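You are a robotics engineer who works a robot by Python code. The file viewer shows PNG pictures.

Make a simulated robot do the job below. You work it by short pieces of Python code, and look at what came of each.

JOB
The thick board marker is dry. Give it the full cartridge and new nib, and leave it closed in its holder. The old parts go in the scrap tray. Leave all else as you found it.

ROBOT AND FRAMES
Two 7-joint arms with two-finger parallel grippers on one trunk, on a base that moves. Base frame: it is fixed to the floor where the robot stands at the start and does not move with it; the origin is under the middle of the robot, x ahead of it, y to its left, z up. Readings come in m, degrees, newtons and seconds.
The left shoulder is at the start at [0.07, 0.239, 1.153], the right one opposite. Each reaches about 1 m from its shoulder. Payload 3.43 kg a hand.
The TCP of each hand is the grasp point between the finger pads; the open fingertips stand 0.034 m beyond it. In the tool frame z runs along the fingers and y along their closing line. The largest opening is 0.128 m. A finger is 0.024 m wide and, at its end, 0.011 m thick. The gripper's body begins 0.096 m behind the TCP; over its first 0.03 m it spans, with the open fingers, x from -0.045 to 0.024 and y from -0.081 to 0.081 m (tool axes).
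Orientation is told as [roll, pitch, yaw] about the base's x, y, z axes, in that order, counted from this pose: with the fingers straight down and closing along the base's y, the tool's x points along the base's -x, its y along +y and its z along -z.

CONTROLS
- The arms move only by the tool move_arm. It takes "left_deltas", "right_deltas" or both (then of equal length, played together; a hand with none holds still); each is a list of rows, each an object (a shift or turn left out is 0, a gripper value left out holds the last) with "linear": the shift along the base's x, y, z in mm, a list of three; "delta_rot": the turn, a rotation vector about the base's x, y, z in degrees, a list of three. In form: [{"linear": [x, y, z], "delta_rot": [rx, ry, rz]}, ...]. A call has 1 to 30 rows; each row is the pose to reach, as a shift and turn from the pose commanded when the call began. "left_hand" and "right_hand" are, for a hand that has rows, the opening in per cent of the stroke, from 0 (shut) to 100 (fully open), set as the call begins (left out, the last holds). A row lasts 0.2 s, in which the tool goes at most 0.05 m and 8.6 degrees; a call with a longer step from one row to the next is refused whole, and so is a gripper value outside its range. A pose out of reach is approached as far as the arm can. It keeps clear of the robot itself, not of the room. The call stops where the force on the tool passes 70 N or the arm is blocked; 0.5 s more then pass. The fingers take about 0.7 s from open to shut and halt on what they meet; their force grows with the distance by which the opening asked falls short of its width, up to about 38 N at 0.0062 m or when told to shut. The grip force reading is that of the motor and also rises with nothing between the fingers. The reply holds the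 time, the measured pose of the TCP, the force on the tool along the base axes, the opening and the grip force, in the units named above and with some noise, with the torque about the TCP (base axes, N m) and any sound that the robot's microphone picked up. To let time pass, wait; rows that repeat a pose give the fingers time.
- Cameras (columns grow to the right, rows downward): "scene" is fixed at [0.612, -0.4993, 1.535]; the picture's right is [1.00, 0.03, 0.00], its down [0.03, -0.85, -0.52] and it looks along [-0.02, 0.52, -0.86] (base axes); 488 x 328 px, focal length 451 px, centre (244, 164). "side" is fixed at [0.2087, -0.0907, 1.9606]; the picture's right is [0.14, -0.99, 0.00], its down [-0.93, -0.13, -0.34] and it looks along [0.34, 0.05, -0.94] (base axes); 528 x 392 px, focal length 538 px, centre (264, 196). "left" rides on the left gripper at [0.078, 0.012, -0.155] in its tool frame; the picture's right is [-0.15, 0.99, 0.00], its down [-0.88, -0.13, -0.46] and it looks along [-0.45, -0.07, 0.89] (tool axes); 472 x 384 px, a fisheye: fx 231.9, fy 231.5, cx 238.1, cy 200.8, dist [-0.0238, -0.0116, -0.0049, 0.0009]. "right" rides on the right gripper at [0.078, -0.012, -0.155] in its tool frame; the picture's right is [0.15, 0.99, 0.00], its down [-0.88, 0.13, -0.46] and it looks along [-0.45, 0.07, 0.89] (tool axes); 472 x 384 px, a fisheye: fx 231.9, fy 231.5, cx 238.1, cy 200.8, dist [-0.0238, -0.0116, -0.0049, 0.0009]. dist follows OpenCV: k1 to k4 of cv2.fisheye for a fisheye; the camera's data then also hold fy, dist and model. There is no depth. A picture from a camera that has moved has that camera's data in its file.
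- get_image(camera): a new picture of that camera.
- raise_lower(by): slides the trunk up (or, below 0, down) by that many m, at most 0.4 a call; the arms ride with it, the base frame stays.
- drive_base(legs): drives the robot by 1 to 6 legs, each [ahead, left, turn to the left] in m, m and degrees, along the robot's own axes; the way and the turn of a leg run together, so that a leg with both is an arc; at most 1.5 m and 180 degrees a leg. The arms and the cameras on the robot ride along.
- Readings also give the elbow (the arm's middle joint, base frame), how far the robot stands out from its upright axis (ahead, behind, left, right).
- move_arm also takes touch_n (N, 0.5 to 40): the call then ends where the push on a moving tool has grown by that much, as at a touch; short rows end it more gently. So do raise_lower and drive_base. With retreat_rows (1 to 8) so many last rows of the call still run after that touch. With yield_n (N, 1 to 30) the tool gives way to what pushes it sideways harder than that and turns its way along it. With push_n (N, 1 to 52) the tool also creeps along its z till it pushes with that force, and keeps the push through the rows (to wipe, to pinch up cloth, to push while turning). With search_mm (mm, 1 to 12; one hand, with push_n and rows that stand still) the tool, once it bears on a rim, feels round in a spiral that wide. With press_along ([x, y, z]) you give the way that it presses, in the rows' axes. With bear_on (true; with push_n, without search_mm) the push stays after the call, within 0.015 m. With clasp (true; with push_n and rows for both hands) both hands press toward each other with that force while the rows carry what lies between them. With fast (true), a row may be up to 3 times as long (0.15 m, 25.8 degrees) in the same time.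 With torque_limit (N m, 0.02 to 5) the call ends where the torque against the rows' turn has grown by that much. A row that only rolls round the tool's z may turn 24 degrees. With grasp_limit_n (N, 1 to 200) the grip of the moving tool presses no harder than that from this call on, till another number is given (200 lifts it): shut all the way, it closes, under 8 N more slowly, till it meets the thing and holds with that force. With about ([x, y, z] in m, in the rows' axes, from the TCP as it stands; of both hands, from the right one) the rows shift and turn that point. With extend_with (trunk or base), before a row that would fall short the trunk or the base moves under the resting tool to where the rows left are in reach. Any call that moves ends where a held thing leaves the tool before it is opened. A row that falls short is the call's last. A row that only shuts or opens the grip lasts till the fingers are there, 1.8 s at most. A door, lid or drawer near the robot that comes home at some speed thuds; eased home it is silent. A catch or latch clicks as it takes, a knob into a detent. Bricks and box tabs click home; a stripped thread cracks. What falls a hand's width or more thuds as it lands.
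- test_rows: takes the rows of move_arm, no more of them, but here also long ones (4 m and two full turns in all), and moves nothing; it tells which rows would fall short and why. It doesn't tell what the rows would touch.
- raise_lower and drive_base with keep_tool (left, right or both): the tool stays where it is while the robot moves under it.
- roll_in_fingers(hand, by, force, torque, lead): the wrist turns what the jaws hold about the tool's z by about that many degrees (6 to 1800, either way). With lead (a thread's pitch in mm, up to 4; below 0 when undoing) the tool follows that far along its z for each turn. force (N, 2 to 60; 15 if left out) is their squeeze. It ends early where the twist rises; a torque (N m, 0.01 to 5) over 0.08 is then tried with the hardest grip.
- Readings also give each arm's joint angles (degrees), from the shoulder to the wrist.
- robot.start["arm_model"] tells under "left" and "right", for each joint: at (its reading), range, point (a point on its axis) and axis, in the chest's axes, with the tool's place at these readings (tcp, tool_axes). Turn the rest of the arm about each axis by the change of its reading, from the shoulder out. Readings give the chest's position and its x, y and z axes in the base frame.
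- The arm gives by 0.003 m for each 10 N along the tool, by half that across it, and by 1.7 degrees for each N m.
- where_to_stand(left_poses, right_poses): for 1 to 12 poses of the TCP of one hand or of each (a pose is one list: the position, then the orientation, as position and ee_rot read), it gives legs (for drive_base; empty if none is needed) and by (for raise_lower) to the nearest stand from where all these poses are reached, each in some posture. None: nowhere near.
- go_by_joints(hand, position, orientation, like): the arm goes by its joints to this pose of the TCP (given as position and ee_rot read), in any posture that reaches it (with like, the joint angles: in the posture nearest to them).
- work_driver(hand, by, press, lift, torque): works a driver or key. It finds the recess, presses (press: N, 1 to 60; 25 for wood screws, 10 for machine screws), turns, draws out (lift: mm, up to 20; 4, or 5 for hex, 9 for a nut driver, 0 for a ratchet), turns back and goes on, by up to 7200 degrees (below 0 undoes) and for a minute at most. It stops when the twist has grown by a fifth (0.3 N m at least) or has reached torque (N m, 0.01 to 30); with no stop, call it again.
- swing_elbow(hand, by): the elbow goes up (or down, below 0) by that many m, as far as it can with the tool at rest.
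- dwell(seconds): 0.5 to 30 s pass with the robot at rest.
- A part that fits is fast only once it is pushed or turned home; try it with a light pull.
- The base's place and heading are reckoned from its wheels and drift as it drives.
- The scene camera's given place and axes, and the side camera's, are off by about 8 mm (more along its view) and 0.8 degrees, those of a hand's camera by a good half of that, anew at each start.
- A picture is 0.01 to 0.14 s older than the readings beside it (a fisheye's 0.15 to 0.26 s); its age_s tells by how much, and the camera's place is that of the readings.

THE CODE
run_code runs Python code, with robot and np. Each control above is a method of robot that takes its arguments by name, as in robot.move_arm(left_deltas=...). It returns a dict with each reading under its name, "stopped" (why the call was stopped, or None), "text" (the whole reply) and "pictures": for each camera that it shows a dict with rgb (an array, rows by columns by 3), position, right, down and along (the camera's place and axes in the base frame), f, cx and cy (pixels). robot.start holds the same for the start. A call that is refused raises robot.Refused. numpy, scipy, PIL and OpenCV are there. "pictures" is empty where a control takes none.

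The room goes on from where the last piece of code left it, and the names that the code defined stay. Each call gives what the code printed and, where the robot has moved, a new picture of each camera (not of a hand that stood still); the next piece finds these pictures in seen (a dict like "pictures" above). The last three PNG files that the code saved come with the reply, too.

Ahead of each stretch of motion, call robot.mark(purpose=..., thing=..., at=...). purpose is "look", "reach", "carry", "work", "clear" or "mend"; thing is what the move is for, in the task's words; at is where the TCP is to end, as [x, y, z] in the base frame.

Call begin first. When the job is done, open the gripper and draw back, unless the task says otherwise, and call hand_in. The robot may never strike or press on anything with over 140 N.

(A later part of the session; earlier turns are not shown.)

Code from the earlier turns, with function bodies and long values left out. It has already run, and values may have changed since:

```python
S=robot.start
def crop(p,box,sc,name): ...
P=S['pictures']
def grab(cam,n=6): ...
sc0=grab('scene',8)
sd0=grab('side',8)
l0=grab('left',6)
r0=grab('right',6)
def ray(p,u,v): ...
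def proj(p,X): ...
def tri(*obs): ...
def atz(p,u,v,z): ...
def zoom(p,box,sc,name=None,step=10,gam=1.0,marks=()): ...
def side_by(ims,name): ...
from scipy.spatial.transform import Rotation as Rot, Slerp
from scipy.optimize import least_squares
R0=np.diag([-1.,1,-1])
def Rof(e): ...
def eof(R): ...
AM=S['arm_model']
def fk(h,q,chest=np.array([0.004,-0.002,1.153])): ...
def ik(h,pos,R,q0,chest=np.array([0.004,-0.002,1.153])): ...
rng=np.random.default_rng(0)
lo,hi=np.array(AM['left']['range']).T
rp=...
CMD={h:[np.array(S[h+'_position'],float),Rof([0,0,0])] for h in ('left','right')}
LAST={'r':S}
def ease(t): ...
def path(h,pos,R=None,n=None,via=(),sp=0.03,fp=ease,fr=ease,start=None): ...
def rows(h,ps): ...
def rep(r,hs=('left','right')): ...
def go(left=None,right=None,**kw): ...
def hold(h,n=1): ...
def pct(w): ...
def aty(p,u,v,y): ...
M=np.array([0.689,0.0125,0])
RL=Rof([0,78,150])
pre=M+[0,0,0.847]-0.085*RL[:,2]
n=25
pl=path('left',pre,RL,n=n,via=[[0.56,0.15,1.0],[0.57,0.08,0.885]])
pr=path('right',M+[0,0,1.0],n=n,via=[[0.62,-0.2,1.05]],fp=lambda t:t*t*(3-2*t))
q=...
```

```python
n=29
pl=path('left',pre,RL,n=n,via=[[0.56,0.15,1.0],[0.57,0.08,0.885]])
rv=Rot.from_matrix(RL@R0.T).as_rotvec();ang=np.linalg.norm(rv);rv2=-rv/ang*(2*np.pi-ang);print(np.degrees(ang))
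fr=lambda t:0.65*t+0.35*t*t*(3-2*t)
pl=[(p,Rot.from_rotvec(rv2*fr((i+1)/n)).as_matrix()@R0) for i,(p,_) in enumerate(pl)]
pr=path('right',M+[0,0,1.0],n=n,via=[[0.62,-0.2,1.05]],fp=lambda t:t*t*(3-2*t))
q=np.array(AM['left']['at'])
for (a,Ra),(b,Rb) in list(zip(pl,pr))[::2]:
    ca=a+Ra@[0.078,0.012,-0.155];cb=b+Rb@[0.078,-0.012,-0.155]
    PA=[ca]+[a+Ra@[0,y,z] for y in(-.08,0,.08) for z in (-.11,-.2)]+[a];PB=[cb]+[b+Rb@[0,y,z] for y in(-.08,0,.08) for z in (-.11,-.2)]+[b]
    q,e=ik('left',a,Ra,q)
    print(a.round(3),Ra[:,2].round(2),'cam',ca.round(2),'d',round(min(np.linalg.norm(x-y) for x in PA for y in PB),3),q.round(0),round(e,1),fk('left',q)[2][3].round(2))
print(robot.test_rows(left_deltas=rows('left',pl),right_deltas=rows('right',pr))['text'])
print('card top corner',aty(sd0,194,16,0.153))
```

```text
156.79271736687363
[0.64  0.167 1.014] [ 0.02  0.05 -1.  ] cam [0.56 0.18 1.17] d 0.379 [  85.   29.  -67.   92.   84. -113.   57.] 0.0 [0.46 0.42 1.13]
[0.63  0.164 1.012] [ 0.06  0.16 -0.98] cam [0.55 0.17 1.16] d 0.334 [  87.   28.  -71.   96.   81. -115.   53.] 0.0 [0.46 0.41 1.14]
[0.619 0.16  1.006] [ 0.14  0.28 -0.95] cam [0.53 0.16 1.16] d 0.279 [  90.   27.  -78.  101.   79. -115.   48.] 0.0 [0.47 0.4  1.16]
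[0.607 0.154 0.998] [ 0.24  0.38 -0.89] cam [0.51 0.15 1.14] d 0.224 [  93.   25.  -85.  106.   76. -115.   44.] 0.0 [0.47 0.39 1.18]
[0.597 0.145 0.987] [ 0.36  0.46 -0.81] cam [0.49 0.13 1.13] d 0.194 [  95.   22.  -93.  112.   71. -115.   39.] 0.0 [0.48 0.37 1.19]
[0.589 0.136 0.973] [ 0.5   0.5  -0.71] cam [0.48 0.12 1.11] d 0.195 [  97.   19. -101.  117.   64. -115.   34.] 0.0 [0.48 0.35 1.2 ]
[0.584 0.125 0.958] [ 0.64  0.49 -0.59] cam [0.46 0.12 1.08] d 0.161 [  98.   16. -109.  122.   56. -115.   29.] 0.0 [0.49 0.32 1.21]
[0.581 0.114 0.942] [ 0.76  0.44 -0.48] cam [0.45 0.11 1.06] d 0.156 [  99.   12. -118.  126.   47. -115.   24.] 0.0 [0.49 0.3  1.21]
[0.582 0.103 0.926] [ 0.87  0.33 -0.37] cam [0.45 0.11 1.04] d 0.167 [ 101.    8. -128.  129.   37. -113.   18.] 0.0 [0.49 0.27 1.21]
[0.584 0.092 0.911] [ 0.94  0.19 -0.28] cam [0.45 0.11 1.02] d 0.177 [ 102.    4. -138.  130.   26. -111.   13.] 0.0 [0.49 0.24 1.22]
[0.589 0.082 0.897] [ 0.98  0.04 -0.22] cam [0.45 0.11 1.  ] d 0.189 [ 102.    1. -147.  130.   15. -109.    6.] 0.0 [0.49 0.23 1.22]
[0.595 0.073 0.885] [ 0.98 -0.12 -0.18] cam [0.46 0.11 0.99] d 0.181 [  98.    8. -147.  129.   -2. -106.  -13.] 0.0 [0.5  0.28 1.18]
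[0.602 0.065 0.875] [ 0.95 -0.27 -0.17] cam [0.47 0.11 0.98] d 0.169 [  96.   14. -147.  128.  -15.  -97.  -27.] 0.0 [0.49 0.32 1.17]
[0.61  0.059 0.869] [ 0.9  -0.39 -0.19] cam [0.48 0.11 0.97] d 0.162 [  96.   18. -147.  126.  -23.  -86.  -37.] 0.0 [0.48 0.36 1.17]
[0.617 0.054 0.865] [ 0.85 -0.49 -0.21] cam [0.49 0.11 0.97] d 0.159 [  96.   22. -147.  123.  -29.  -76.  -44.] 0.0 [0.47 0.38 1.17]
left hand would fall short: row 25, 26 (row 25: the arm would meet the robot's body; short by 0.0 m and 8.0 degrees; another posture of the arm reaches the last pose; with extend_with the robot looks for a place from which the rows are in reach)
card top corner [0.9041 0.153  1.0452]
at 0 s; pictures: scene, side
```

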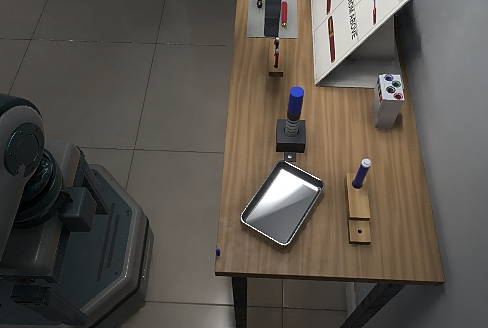

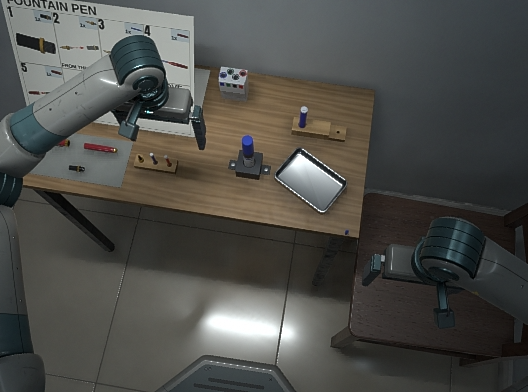

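```python
q0=np.array(AM['left']['at'])
qT,e=ik('left',pre,RL,np.array([42,38,-80,120,-25,-45,-100.]));print(qT.round(0),e)
qG,e=ik('left',M+[0,0,0.847]-0.016*RL[:,2],RL,qT);print(qG.round(0),e,fk('left',qG)[2][3])
for t in np.linspace(0,1,11):
    p,R,pts=fk('left',q0+(qT-q0)*t);print(p.round(3),R[:,2].round(2),eof(R).round(0),pts[3].round(2))
n=29
pl=path('left',pre,RL,n=n,via=[[0.59,0.15,1.0],[0.58,0.08,0.89]])
pl=[(p,fk('left',q0+(qT-q0)*fr((i+1)/n))[1]) for i,(p,_) in enumerate(pl)];pl[-1]=(pre,RL)
print(max(np.degrees(Rot.from_matrix(a[1]@b[1].T).magnitude()) for a,b in zip(pl,pl[1:])))
print(robot.test_rows(left_deltas=rows('left',pl),right_deltas=rows('right',pr))['text'])
```

```text
[  47.   41.  -79.  123.  -19.  -50. -103.] 5.71499376967782e-05
[  50.   34.  -79.  112.  -18.  -45. -102.] 3.734932749693078e-05 [0.35766365 0.45224037 0.91752556]
[0.64  0.168 1.021] [ 0.01 -0.   -1.  ] [-0. -0.  0.] [0.46 0.42 1.13]
[0.666 0.17  0.981] [ 0.15  0.02 -0.99] [  3.  -8. -15.] [0.45 0.43 1.1 ]
[0.689 0.172 0.946] [ 0.3   0.03 -0.95] [ 11. -14. -33.] [0.44 0.44 1.08]
[0.707 0.172 0.918] [ 0.44  0.04 -0.9 ] [ 22. -15. -52.] [0.43 0.45 1.06]
[0.719 0.168 0.897] [ 0.57  0.02 -0.82] [ 33. -11. -72.] [0.42 0.45 1.03]
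[0.724 0.159 0.881] [ 0.68 -0.01 -0.73] [ 43.  -2. -90.] [0.41 0.46 1.01]
[0.721 0.145 0.87 ] [ 0.77 -0.07 -0.63] [  50.   12. -105.] [0.39 0.47 0.99]
[0.709 0.126 0.864] [ 0.84 -0.16 -0.52] [  54.   28. -120.] [0.38 0.47 0.97]
[0.688 0.104 0.862] [ 0.87 -0.26 -0.42] [  54.   46. -134.] [0.36 0.48 0.95]
[0.657 0.079 0.862] [ 0.88 -0.37 -0.31] [  46.   64. -154.] [0.34 0.49 0.94]
[0.617 0.054 0.865] [ 0.85 -0.49 -0.21] [  0.  78. 150.] [0.32 0.49 0.92]
8.975908993792864
left hand would fall short: row 25, 26 (row 25: the arm would meet the robot's body; short by 0.0 m and 11.0 degrees; another posture of the arm reaches the last pose; with extend_with the robot looks for a place from which the rows are in reach)
at 0 s; pictures: scene, side
```

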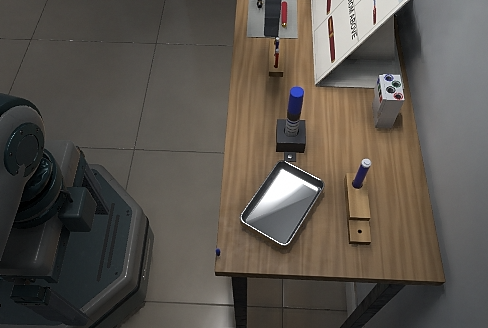

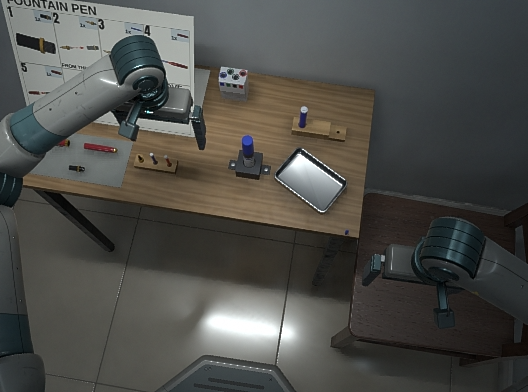

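```python
RL=Rof([0,78,146])
pre=M+[0,0,0.847]-0.085*RL[:,2]
n=24
pl=path('left',pre,RL,n=n,via=[[0.575,0.15,1.0],[0.575,0.085,0.89]])
pr=path('right',M+[0,0,1.0],n=n,via=[[0.62,-0.2,1.05]],fp=lambda t:t*t*(3-2*t))
t=robot.test_rows(left_deltas=rows('left',pl+[(pre+0.035*RL[:,2],RL),(pre+0.075*RL[:,2],RL)]),right_deltas=rows('right',pr+[(M+[0,0,0.96],R0),(M+[0,0,0.92],R0)]))['text'];print(t)
if t.startswith('every'):
    robot.mark(purpose='reach',thing='thick board marker (left hand: barrel, right hand: cap)',at=[float(x) for x in M+[0,0,1.0]])
    r=go(pl,pr,left_hand=pct(0.055),right_hand=pct(0.055))
    print(r['left_joint angles'],r['right_joint angles'],r['chest position'])
    l1=grab('left');r1=grab('right')
    zoom(l1,(120,0,360,280),4,'a.png',step=20,gam=.8);zoom(r1,(140,80,360,290),5,'b.png',step=20,gam=.8)
```

```text
every row is in reach
t 6.3 stopped: None
  left [0.6195, 0.0607, 0.8669] [-0.4, 78.1, 145.5] F [-0.2, 0.3, 0.6] M [0.0, 0.01, 0.02] gap 0.0551 gf 0.0
  right [0.6897, 0.014, 0.9997] [0.0, 0.2, 0.1] F [-0.6, 0.2, 0.9] M [0.02, 0.01, 0.02] gap 0.0552 gf 0.1
  > left joints allow a turn about the tool's z of: [360.0, -20.0]
  > right joints allow a turn about the tool's z of: [290.0, -50.0]
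[7.3, 6.8, -14.6, 123.4, 27.8, -51.7, 166.2] [95.0, 7.7, -84.6, 68.8, -87.5, 97.3, -118.6] [0.0049, 0.0004, 1.1527]
at 6 s; pictures: scene, right, left, side, a.png, b.png
```

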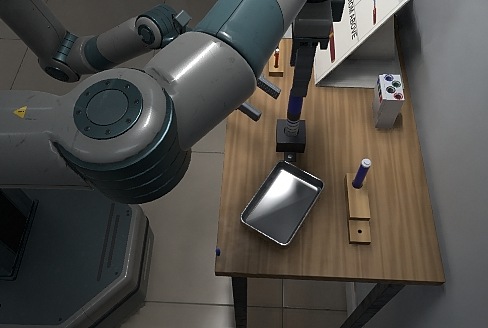

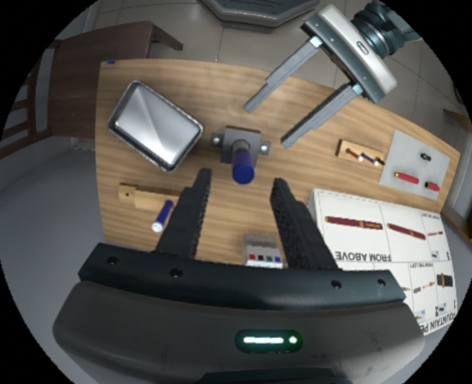

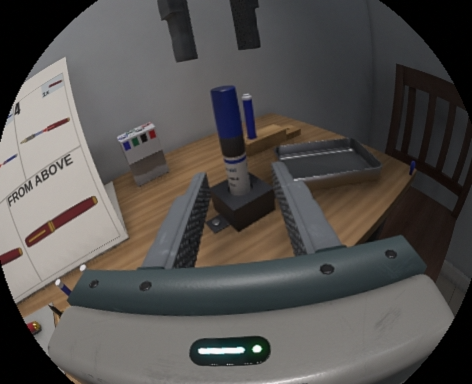

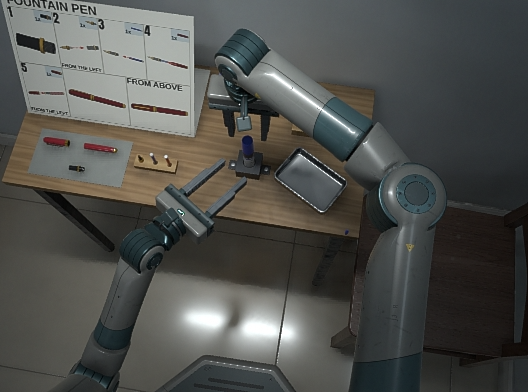

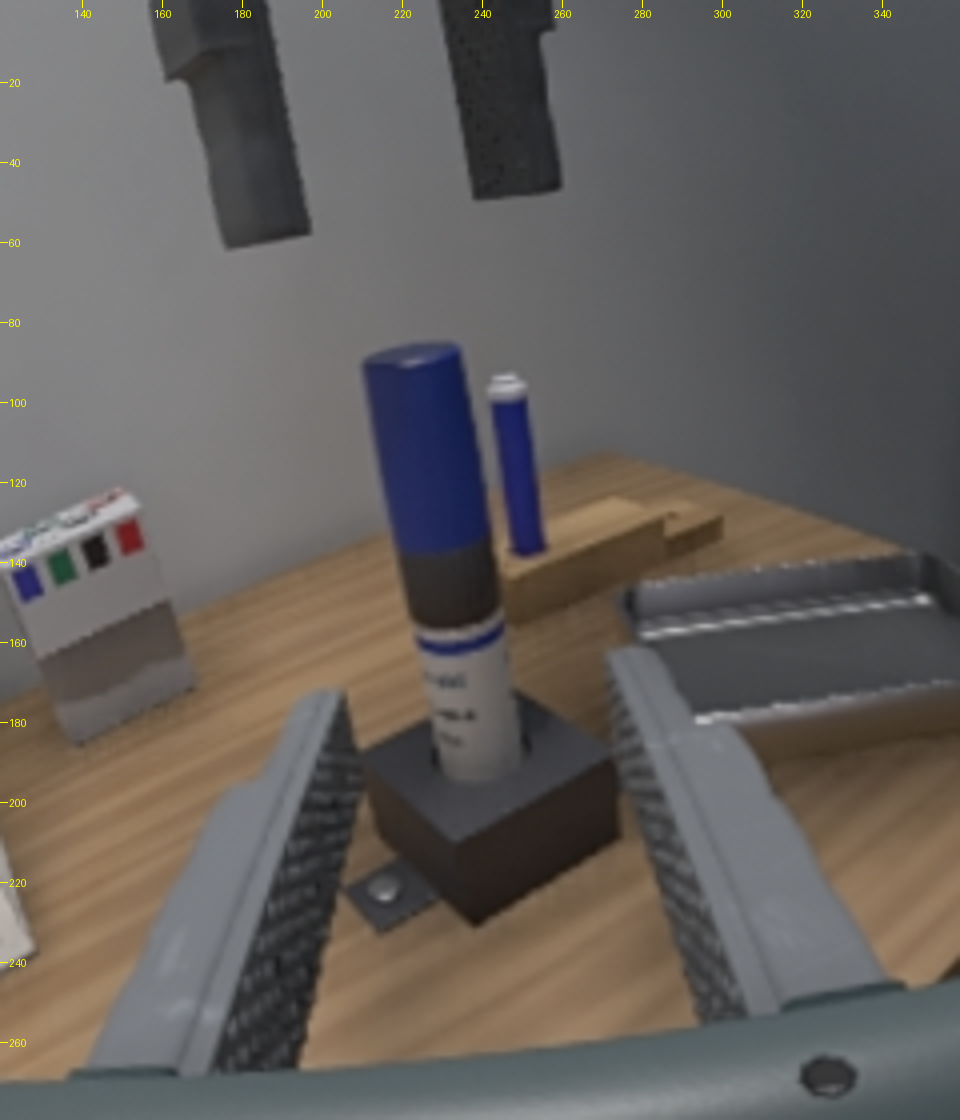

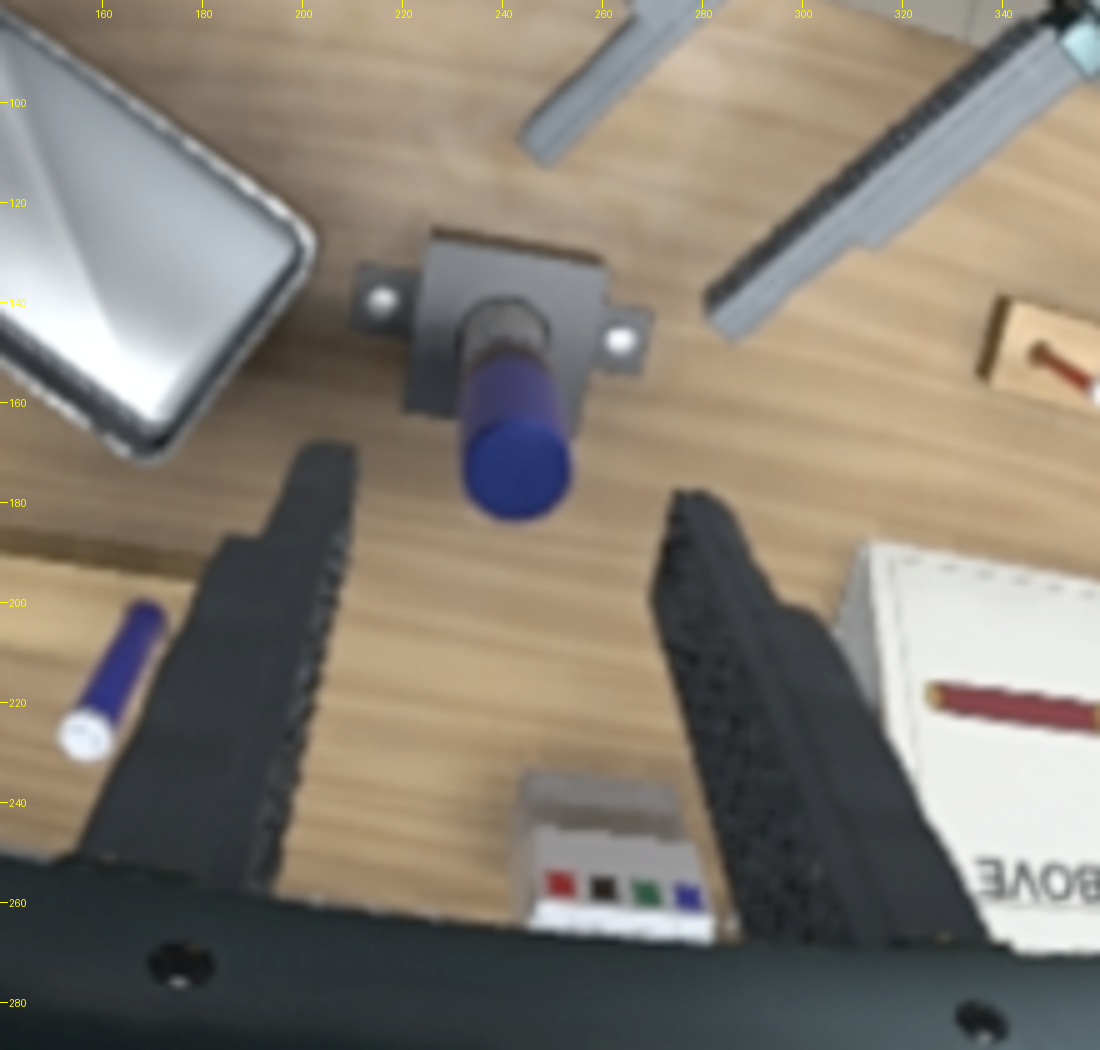

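```python
def campose(h):
    s=1 if h=='left' else -1
    p=P[h]; Rt=Rof(S[h+'_ee_rot']); 
    return Rt.T@(p['position']-np.array(S[h+'_position'])), Rt.T@np.array([p['right'],p['down'],p['along']]).T
for h in('left','right'):print(h,campose(h))
g=robot.get_image(camera='left');print(g.keys());print(g['text'])
def tips(pos,R,gap):
    return {(sx,sy,o):np.array(pos)+R@[sx*0.012,sy*(gap/2+o*0.011),0.034] for sx in(-1,1) for sy in(-1,1) for o in(0,1)}
TL=tips(r['left_position'],Rof(r['left_ee_rot']),0.055);TR=tips(r['right_position'],Rof(r['right_ee_rot']),0.055)
allp=list(TL.values())+list(TR.values())
side_by([zoom(l1,(165,35,275,75),9,gam=.6,marks=[proj(l1,x) for x in allp])],'a.png')
a=zoom(l1,(180,150,300,235),9,gam=.7,marks=[proj(l1,x) for x in allp]);a.save('b.png')
zoom(r1,(190,95,305,210),9,'c.png',gam=.7,marks=[proj(r1,x) for x in allp])
for nm,p in(('l1',l1),('r1',r1)):
    for hn,T in(('L',TL),('R',TR)):
        print(nm,hn,{k:tuple(proj(p,v).round(1)) for k,v in T.items() if k[2]==0})
```

```text
left (array([ 0.07625651,  0.01043263, -0.15726715]), array([[-1.47927253e-01, -8.80076997e-01, -4.51136083e-01],
       [ 9.89043326e-01, -1.31437611e-01, -6.77847721e-02],
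       [ 3.41818891e-04, -4.56236718e-01,  8.89813975e-01]]))
right (array([ 0.07586901, -0.01256888, -0.15404612]), array([[ 0.14660257, -0.87970296, -0.45225266],
       [ 0.98919615,  0.12890143,  0.06975186],
       [-0.00307061, -0.45766174,  0.88909164]]))
dict_keys(['stopped', 'text', 'taken', 'pictures'])
taken
l1 L {(-1, -1, 0): (np.float64(209.2), np.float64(198.8)), (-1, 1, 0): (np.float64(269.2), np.float64(190.8)), (1, -1, 0): (np.float64(203.8), np.float64(174.6)), (1, 1, 0): (np.float64(266.6), np.float64(165.8))}
l1 R {(-1, -1, 0): (np.float64(234.6), np.float64(53.4)), (-1, 1, 0): (np.float64(184.6), np.float64(64.1)), (1, -1, 0): (np.float64(249.5), np.float64(52.2)), (1, 1, 0): (np.float64(196.2), np.float64(62.4))}
r1 L {(-1, -1, 0): (np.float64(280.3), np.float64(135.8)), (-1, 1, 0): (np.float64(250.7), np.float64(107.7)), (1, -1, 0): (np.float64(280.8), np.float64(142.0)), (1, 1, 0): (np.float64(248.9), np.float64(111.9))}
r1 R {(-1, -1, 0): (np.float64(207.1), np.float64(191.5)), (-1, 1, 0): (np.float64(267.0), np.float64(199.4)), (1, -1, 0): (np.float64(209.7), np.float64(166.6)), (1, 1, 0): (np.float64(272.3), np.float64(175.2))}
at 6 s; pictures: a.png, b.png, c.png
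```

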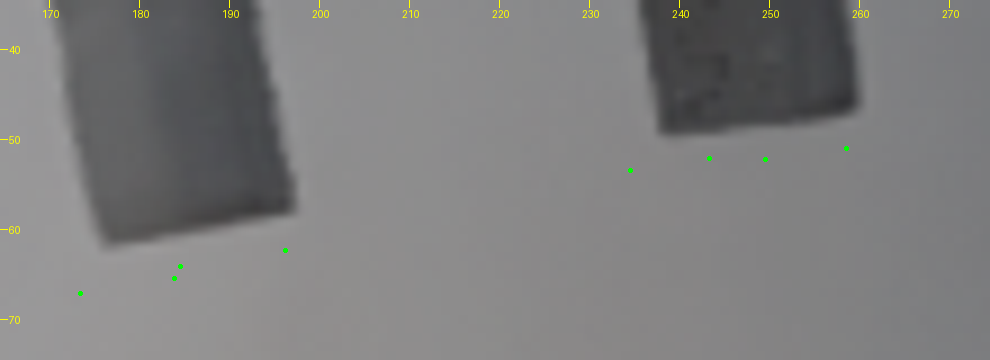

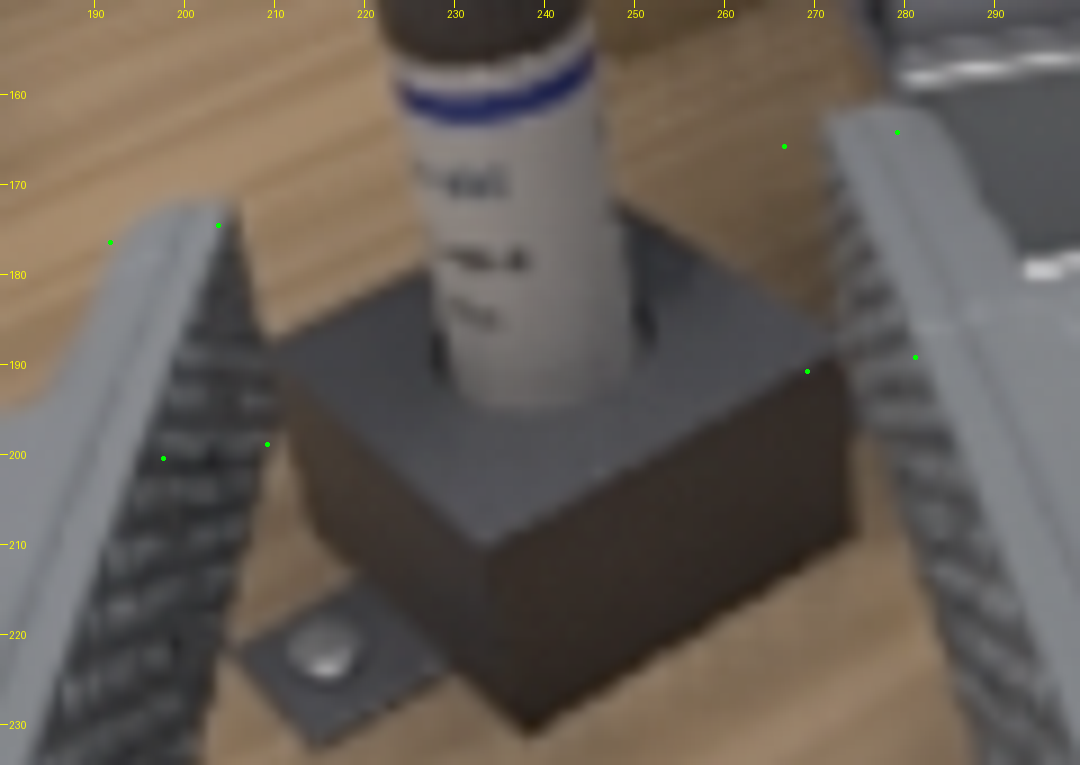

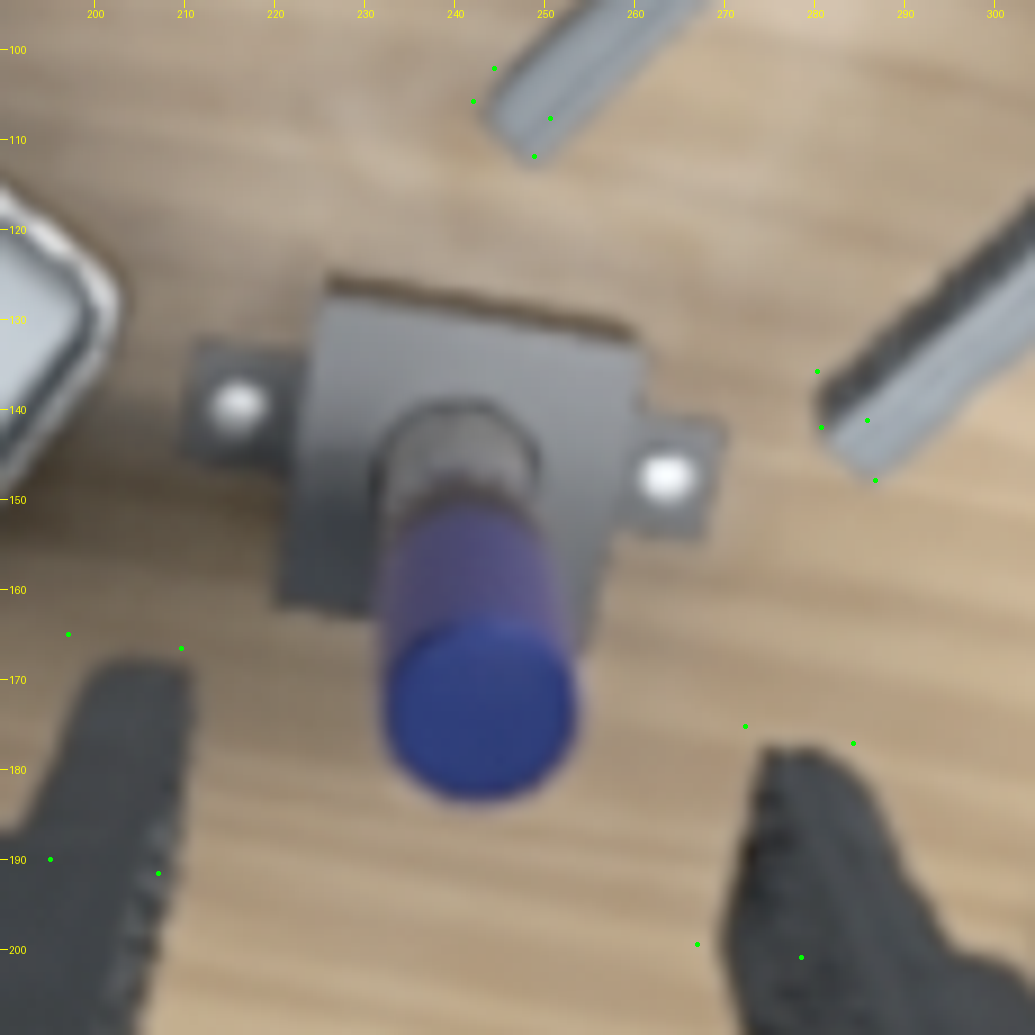

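```python
for h in('left','right'):
    ps=[robot.get_image(camera=h)['pictures'][h] for _ in range(4)]
    print(h,[p['position'] for p in ps],[p['along'] for p in ps])
    s=1 if h=='left' else -1
    print(' cmd->cam',CMD[h][0]+CMD[h][1]@[0.078,0.012*s,-0.155],'read->cam',np.array(r[h+'_position'])+Rof(r[h+'_ee_rot'])@[0.078,0.012*s,-0.155], 'cmd',CMD[h][0])
print(l0['position'],r0['position'])
sc1=grab('scene');sd1=grab('side')
side_by([zoom(r1,(95,50,125,80),14),zoom(r1,(110,175,185,240),9)],'a.png')
side_by([zoom(l1,(395,148,430,185),14,gam=.7),zoom(l1,(235,88,305,158),10,gam=.7)],'b.png')
side_by([zoom(sc1,(230,60,320,130),8,gam=.6),zoom(sd1,(205,115,280,200),8,gam=.6)],'c.png')
```

```text
left [array([0.5008, 0.1261, 0.9749]), array([0.5008, 0.1261, 0.9749]), array([0.5008, 0.1261, 0.9749]), array([0.5008, 0.1261, 0.9749])] [array([ 0.6808, -0.3804, -0.6259]), array([ 0.6808, -0.3804, -0.6259]), array([ 0.6808, -0.3804, -0.6259]), array([ 0.6808, -0.3804, -0.6259])]
 cmd->cam [0.50111321 0.12475662 0.97319432] read->cam [0.50042187 0.12666659 0.9751673 ] cmd [0.62007171 0.05899272 0.86467249]
right [array([6.1170e-01, 1.1000e-03, 1.1545e+00]), array([6.1170e-01, 1.1000e-03, 1.1545e+00]), array([6.1170e-01, 1.1000e-03, 1.1545e+00]), array([6.1170e-01, 1.1000e-03, 1.1545e+00])] [array([ 0.449 ,  0.0682, -0.8909]), array([ 0.449 ,  0.0682, -0.8909]), array([ 0.449 ,  0.0682, -0.8909]), array([ 0.449 ,  0.0682, -0.8909])]
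 cmd->cam [6.110e-01 5.000e-04 1.155e+00] read->cam [0.61226259 0.00186483 1.15497133] cmd [0.689  0.0125 1.    ]
[0.5681 0.1785 1.1727] [ 0.3399 -0.3277  1.1802]
at 6 s; pictures: a.png, b.png, c.png
```

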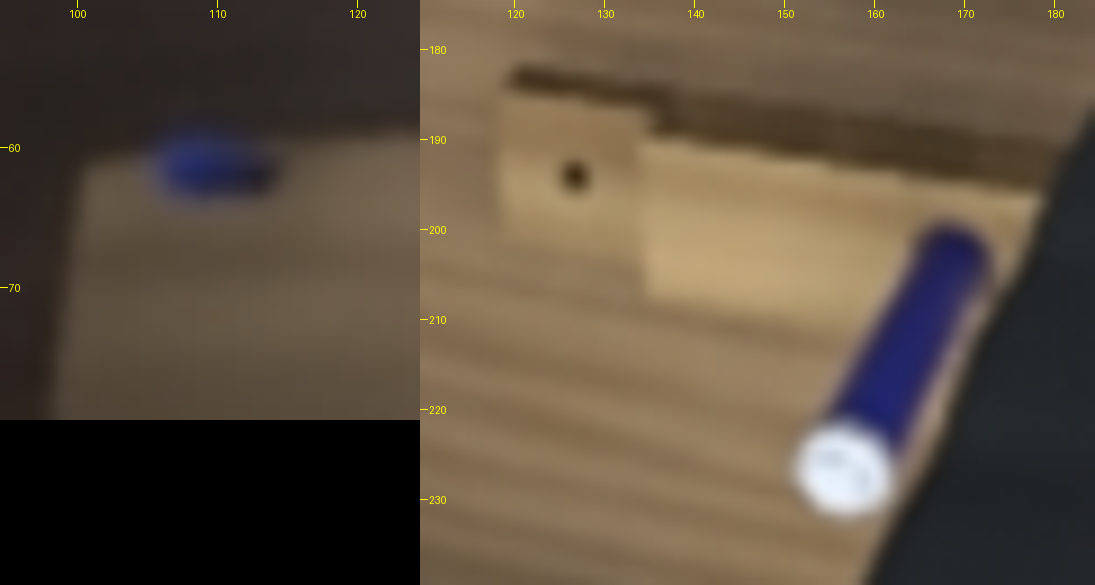

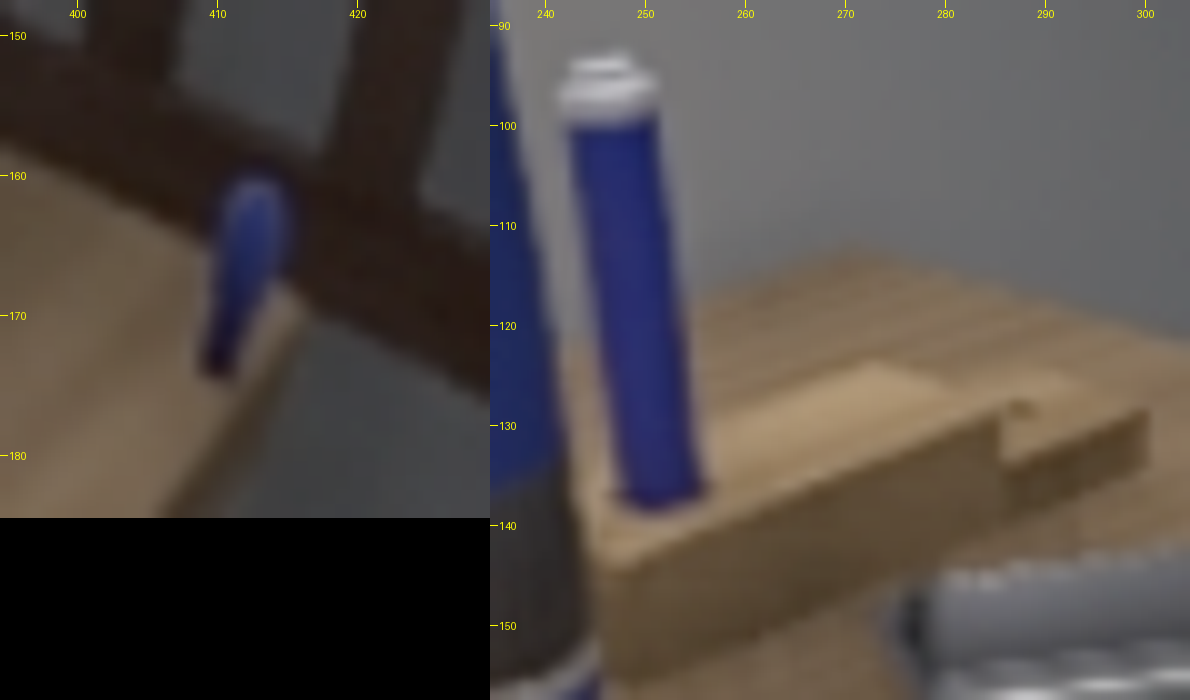

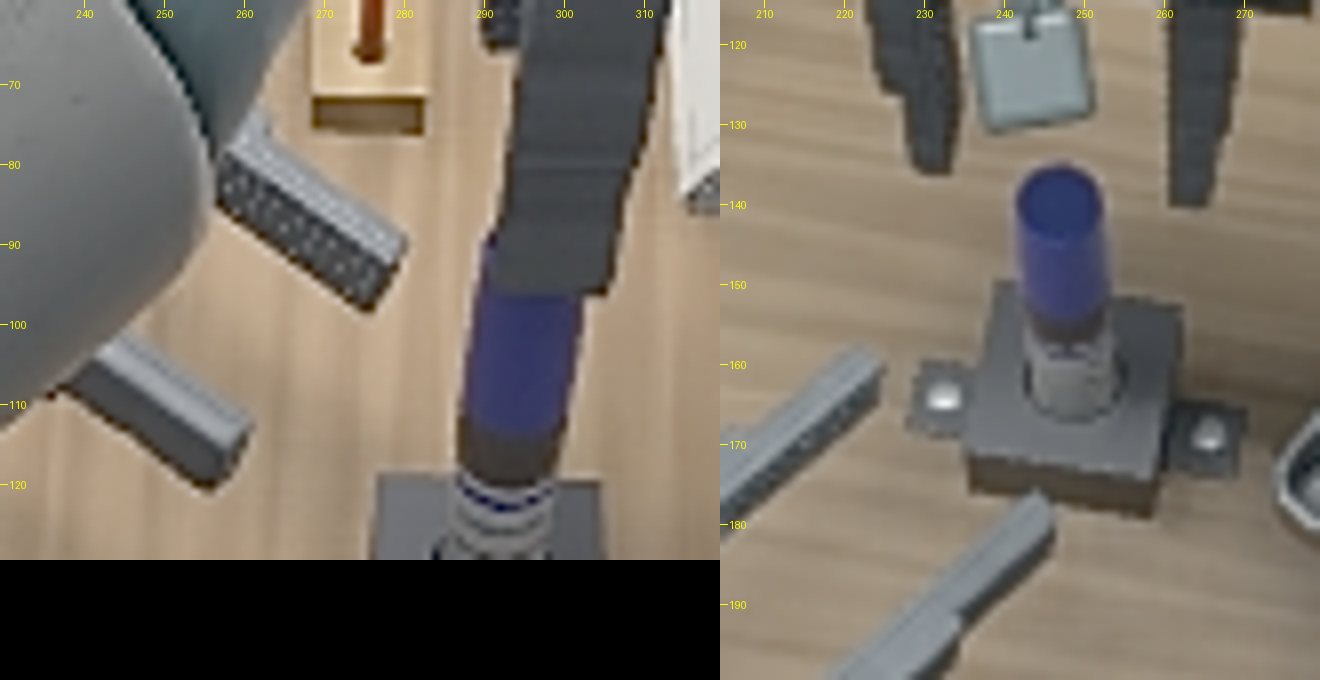

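```python
def mount(h):
    s=1 if h=='left' else -1
    t=np.array([0.078,0.0116*s,-0.155]);a=-t/np.linalg.norm(t);rr=np.array([-t[1],t[0],0]);rr/=np.linalg.norm(rr)
    return t,np.array([rr,np.cross(a,rr),a]).T
def Rcam(p):
    U,_,V=np.linalg.svd(np.array([p['right'],p['down'],p['along']]).T);return U@V
def tool(p,h):
    t,Rm=mount(h);Rt=Rcam(p)@Rm.T;return p['position']-Rt@t,Rt
for p,h in((l0,'left'),(r0,'right'),(l1,'left'),(r1,'right')):
    a,b=tool(p,h);print(h,a.round(4),eof(b).round(2))
for p,c in((l0,'left'),(l1,'left'),(r0,'right'),(r1,'right'),(sc0,'scene'),(sc1,'scene'),(sd0,'side'),(sd1,'side')):p['cam']=c
CAL={c:np.zeros(6) for c in('left','right','scene','side')}
def cal(p,C=None):
    d=(C or CAL)[p['cam']];R=Rcam(p);q=dict(p);q['position']=p['position']+R@d[:3]
    R2=R@Rot.from_rotvec(d[3:]).as_matrix();q['right'],q['down'],q['along']=R2.T;return q
PTS={'hNR':[(sc0,276.4,142.5),(sd0,259.2,174.4),(r1,225.3,127.2),(l0,138.7,167.8)],
'hNL':[(sc0,276.7,118.7),(sd0,235.3,171.2),(r1,260.8,133.0),(l1,233.3,210.4),(l0,167.5,163.2)],
'hFR':[(sc0,305.2,143),(sd0,262.3,152.7),(r1,219.8,162.2)],
'hFL':[(sc0,304.5,119.6),(sd0,238.8,149.6),(l1,208.5,188.8),(l0,173.5,193.3)],
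'bNL':[(l1,238.3,231.5),(sd0,235.5,176.2),(r1,260,130.8),(l0,172.5,157.5)],
'bNR':[(l1,274.7,208.7),(sc0,275.5,151.3),(sd0,258.6,179.3),(r1,225.8,125)],
'cap':[(sc0,296.5,91.3),(sd0,246.8,139.8),(r1,242.7,173.4),(l1,222.3,88.0)],
'cart':[(sc0,366,161.5),(sd0,303.7,108.3),(r1,156.3,227),(l1,245.5,93.6)],
'hole':[(sc0,359.3,231),(sd0,337.6,131.6),(r1,126.7,194),(l1,287.5,128.3),(l0,100.5,236)],
'A':[(sc0,349.5,216.6),(sd0,328.5,134.7),(r1,134.3,189.6),(l1,285.5,128.4)],
'B':[(sc0,346.3,172.6),(sd0,291.5,129.5),(l1,246.5,144.5),(r1,178.7,196.2)],
'tc':[(sc0,214.6,271.4),(sd0,358.3,237.5),(r0,256.7,210.3),(r1,100.3,61),(l1,416.3,169.3)],
'boltL':[(sd0,232.5,164.2),(r1,263.5,147.6),(l1,215.3,221),(l0,181.5,171)]}
tl1,tr1=tool(l1,'left'),tool(r1,'right')
FING=[(l1,tr1,.055,-1,-1,238.0,49.6,1),(l1,tr1,.055,1,1,197.3,58.2,1),(l1,tl1,.055,1,-1,205.7,171.6,1),(l1,tl1,.055,1,1,270.6,162.2,1),(l1,tl1,.055,-1,-1,210.7,195,.4),
(r1,tr1,.055,1,-1,210.5,168.3,1),(r1,tr1,.055,1,1,274,177.2,1),(r1,tr1,.055,-1,1,269.3,200,.5),(r1,tl1,.055,1,-1,280.8,142.7,.7),(r1,tl1,.055,1,1,248.8,113.2,.7),
(sc1,tl1,.055,-1,-1,275.6,98.5,1),(sc1,tl1,.055,1,-1,279.2,91.8,.7),(sd1,tr1,.055,1,1,233,136.3,1),(sd1,tr1,.055,1,-1,260.7,140.2,1),(sd1,tl1,.055,1,-1,224.8,160.3,.7),(sd1,tl1,.055,1,1,244.2,175.5,.7)]
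def ba(verbose=True):
    global CAL,XP,FP
    names=list(PTS);cs=list(CAL)
    x0=np.r_[np.concatenate([CAL[c] for c in cs]),[0.011,0,0.034],np.concatenate([tri(*PTS[k])[0] for k in names])]
    def f(x,parts=False):
        C={c:x[6*i:6*i+6] for i,c in enumerate(cs)};w,e,zt=x[24:27];X=x[27:].reshape(-1,3);res=[];cache={}
        def cc(p):
            if id(p) not in cache:cache[id(p)]=cal(p,C)
            return cache[id(p)]
        for k,Xk in zip(names,X):
            for p,u,v in PTS[k]:res+=list((proj(cc(p),Xk)-[u,v])/0.4)
        n1=len(res)
        for p,(tp,tR),gap,sx,sy,u,v,wt in FING:res+=list((proj(cc(p),tp+tR@[sx*w,sy*(gap/2+e),zt])-[u,v])/0.4*wt)
        if parts:return np.array(res[:n1])*.4,np.array(res[n1:])*.4
        for c in cs:
            s=0.55 if c in('left','right') else 1
            res+=list(C[c][:3]/(0.006*s))+list(C[c][3:]/(np.radians(0.6)*s))
        res+=[(w-0.0115)/0.001,e/0.0005,(zt-0.034)/0.0005]
        return np.array(res)
    s=least_squares(f,x0,x_scale=1e-3,loss='soft_l1',f_scale=1.5);x=s.x
    CAL={c:x[6*i:6*i+6] for i,c in enumerate(cs)};XP=dict(zip(names,x[27:].reshape(-1,3)));FP=x[24:27]
    a,b=f(x,True);print('rms',a.std().round(2),b.std().round(2),'max',abs(a).max().round(2),'finger',FP.round(4))
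    if verbose:
        for c in cs:print(c,(CAL[c][:3]*1000).round(1),np.degrees(CAL[c][3:]).round(2))
        for k in names:print(k,XP[k].round(4))
        print(b.reshape(-1,2).round(1).tolist())
ba()
print('holder centre',np.mean([XP[k] for k in('hNR','hNL','hFR','hFL')],0))
```

```text
left [0.6463 0.1668 1.0178] [-0.05 -0.07  0.05]
right [ 0.4183 -0.3158  1.0254] [ 0.11 -0.14 -0.03]
left [0.6192 0.0599 0.8661] [ -0.27  77.86 145.58]
right [0.6898 0.013  0.9996] [ 0.09 -0.03  0.  ]
rms 0.39 0.3 max 2.5 finger [0.0115 0.0009 0.0348]
left [-1.2  3.   4.4] [ 0.05 -0.02 -0.1 ]
right [-3.3 -0.5 -4.5] [0.08 0.27 0.07]
scene [-1.6 -5.1  4.9] [-0.4   0.44  0.3 ]
side [-1.7  5.4 -2.3] [ 0.07 -0.   -0.01]
hNR [ 0.6644 -0.0122  0.8114]
hNL [0.6657 0.0432 0.8122]
hFR [ 0.7199 -0.0127  0.8124]
hFL [0.7205 0.0424 0.8124]
bNL [0.6656 0.0436 0.7801]
bNR [ 0.665  -0.0121  0.7798]
cap [0.6915 0.016  0.9301]
cart [ 0.8091 -0.0944  0.8841]
hole [ 0.8083 -0.1835  0.7938]
A [ 0.7913 -0.1614  0.805 ]
B [ 0.7937 -0.0724  0.8041]
tc [ 0.5573 -0.2574  0.7786]
boltL [0.693  0.0554 0.7853]
[[-0.1, -0.0], [-0.0, -0.5], [-0.7, 0.1], [0.1, 0.4], [-0.2, 0.2], [0.3, -0.0], [-0.3, -0.1], [-0.4, -0.2], [0.1, 0.8], [-0.1, 0.1], [-0.0, 0.1], [-0.5, 0.3], [0.1, 0.4], [-0.2, 0.1], [0.0, -0.4], [-0.4, 0.2]]
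holder centre [0.69261211 0.01519392 0.81210651]
at 6 s; pictures: none, as the robot has not moved
```

```python
def shot(cam,n=5):
    p=grab(cam,n);p['cam']=cam;return p
def circ(p,c,rad,n=24):
    q=cal(p);return [proj(q,np.array(c)+rad*np.array([np.cos(a),np.sin(a),0])) for a in np.linspace(0,2*np.pi,n,endpoint=False)]
def oncyl(p,u,v,c,rad):
    o,d=ray(cal(p),u,v);o2=o[:2]-np.array(c[:2]);a=d[:2]@d[:2];b=o2@d[:2];cc=o2@o2-rad**2
    t=(-b-np.sqrt(max(b*b-a*cc,0)))/a;return round(float((o+t*d)[2]),4)
def lat(p,u,v,c):
    o,d=ray(cal(p),u,v);o2=o[:2]-np.array(c[:2]);t=-(o2@d[:2])/(d[:2]@d[:2]);n=np.array([d[1],-d[0]]);n/=np.linalg.norm(n)
    return round(float(o2@n)*1000,2),round(float((o+t*d)[2]),4)
M=np.array([0.692,0.0155,0])
print([oncyl(l1,u,v,M,rr) for u,v,rr in((231,138,.012),(234,156.5,.012),(240,195.5,.011))])
mk=lambda p:sum([circ(p,M+[0,0,z],rr) for z,rr in((0.930,.011),(0.878,.012),(0.859,.012),(0.812,.013))],[])
side_by([zoom(l1,(200,78,270,205),8,gam=.7,marks=mk(l1)),zoom(r1,(220,130,265,190),14,gam=.7,marks=mk(r1))],'a.png')
```

```text
[0.8818, 0.8611, 0.8102]
at 6 s; pictures: a.png
```

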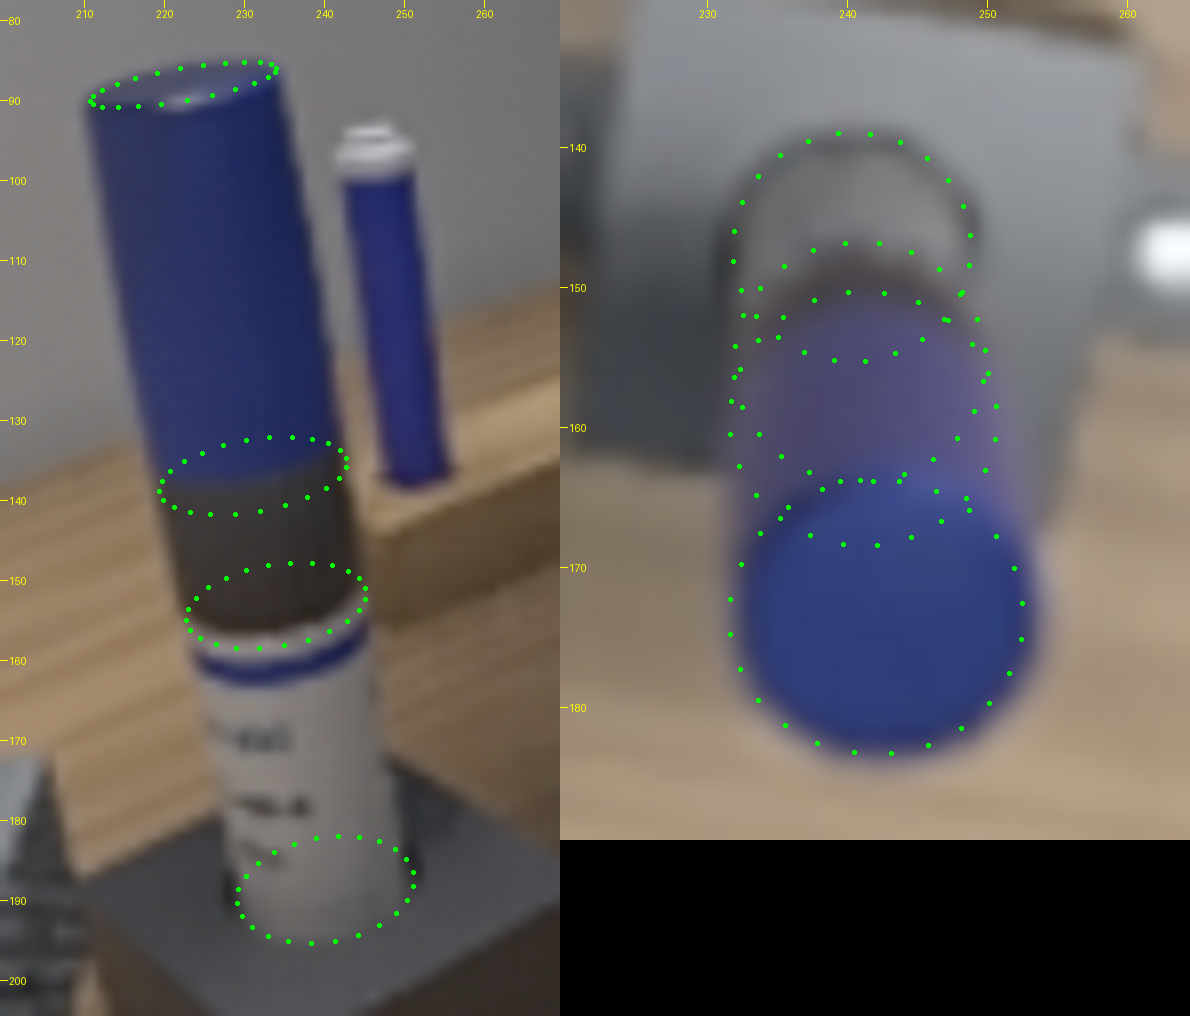

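```python
def sync(h,p=None):
    p=p or shot(h,1);a,b=tool(p,h);CMD[h]=[a,b];return a
def fl(v):return [float(x) for x in v]
sync('left',l1);sync('right',r1)
M=np.array([0.692,0.0159,0])
gl=M+[0,0,0.836]-0.012*RL[:,2]
robot.mark(purpose='reach',thing='marker barrel (left hand) and cap (right hand)',at=fl(M+[0,0,0.929]))
r=go(path('left',gl,RL,n=7),path('right',M+[0,0,0.929],R0,n=7,via=[M+[0,0,0.975]]))
l2=shot('left');r2=shot('right')
def tp(p):
    a,b=tool(p,p['cam']);print(p['cam'],'tool',a.round(4),eof(b).round(2),'cmd',CMD[p['cam']][0].round(4));return a,b
tp(l2);tp(r2)
mk=lambda p:sum([circ(p,M+[0,0,z],rr) for z,rr in((0.930,.0115),(0.882,.0128),(0.861,.0125),(0.812,.012))],[])
side_by([zoom(l2,(165,40,300,235),5,gam=.7,marks=mk(l2)),zoom(r2,(190,130,300,235),6,gam=.7,marks=mk(r2))],'a.png')
```

```text
t 8.2 stopped: None
  left [0.6825, 0.022, 0.8392] [-0.7, 78.1, 145.2] F [-0.2, -1.2, -0.8] M [0.01, 0.0, -0.02] gap 0.0551 gf 0.0
  right [0.6899, 0.0158, 0.9285] [0.0, 0.2, 0.1] F [0.3, -0.3, -1.0] M [-0.03, 0.01, -0.02] gap 0.0552 gf 0.0
  > left joints allow a turn about the tool's z of: [360.0, 0.0]
  > right joints allow a turn about the tool's z of: [290.0, -50.0]
left tool [0.6818 0.024  0.8379] [ -0.53  77.94 145.45] cmd [0.6823 0.0225 0.8385]
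right tool [0.6928 0.0157 0.9298] [0.06 0.04 0.05] cmd [0.692  0.0159 0.929 ]
at 8 s; pictures: scene, right, left, side, a.png
```

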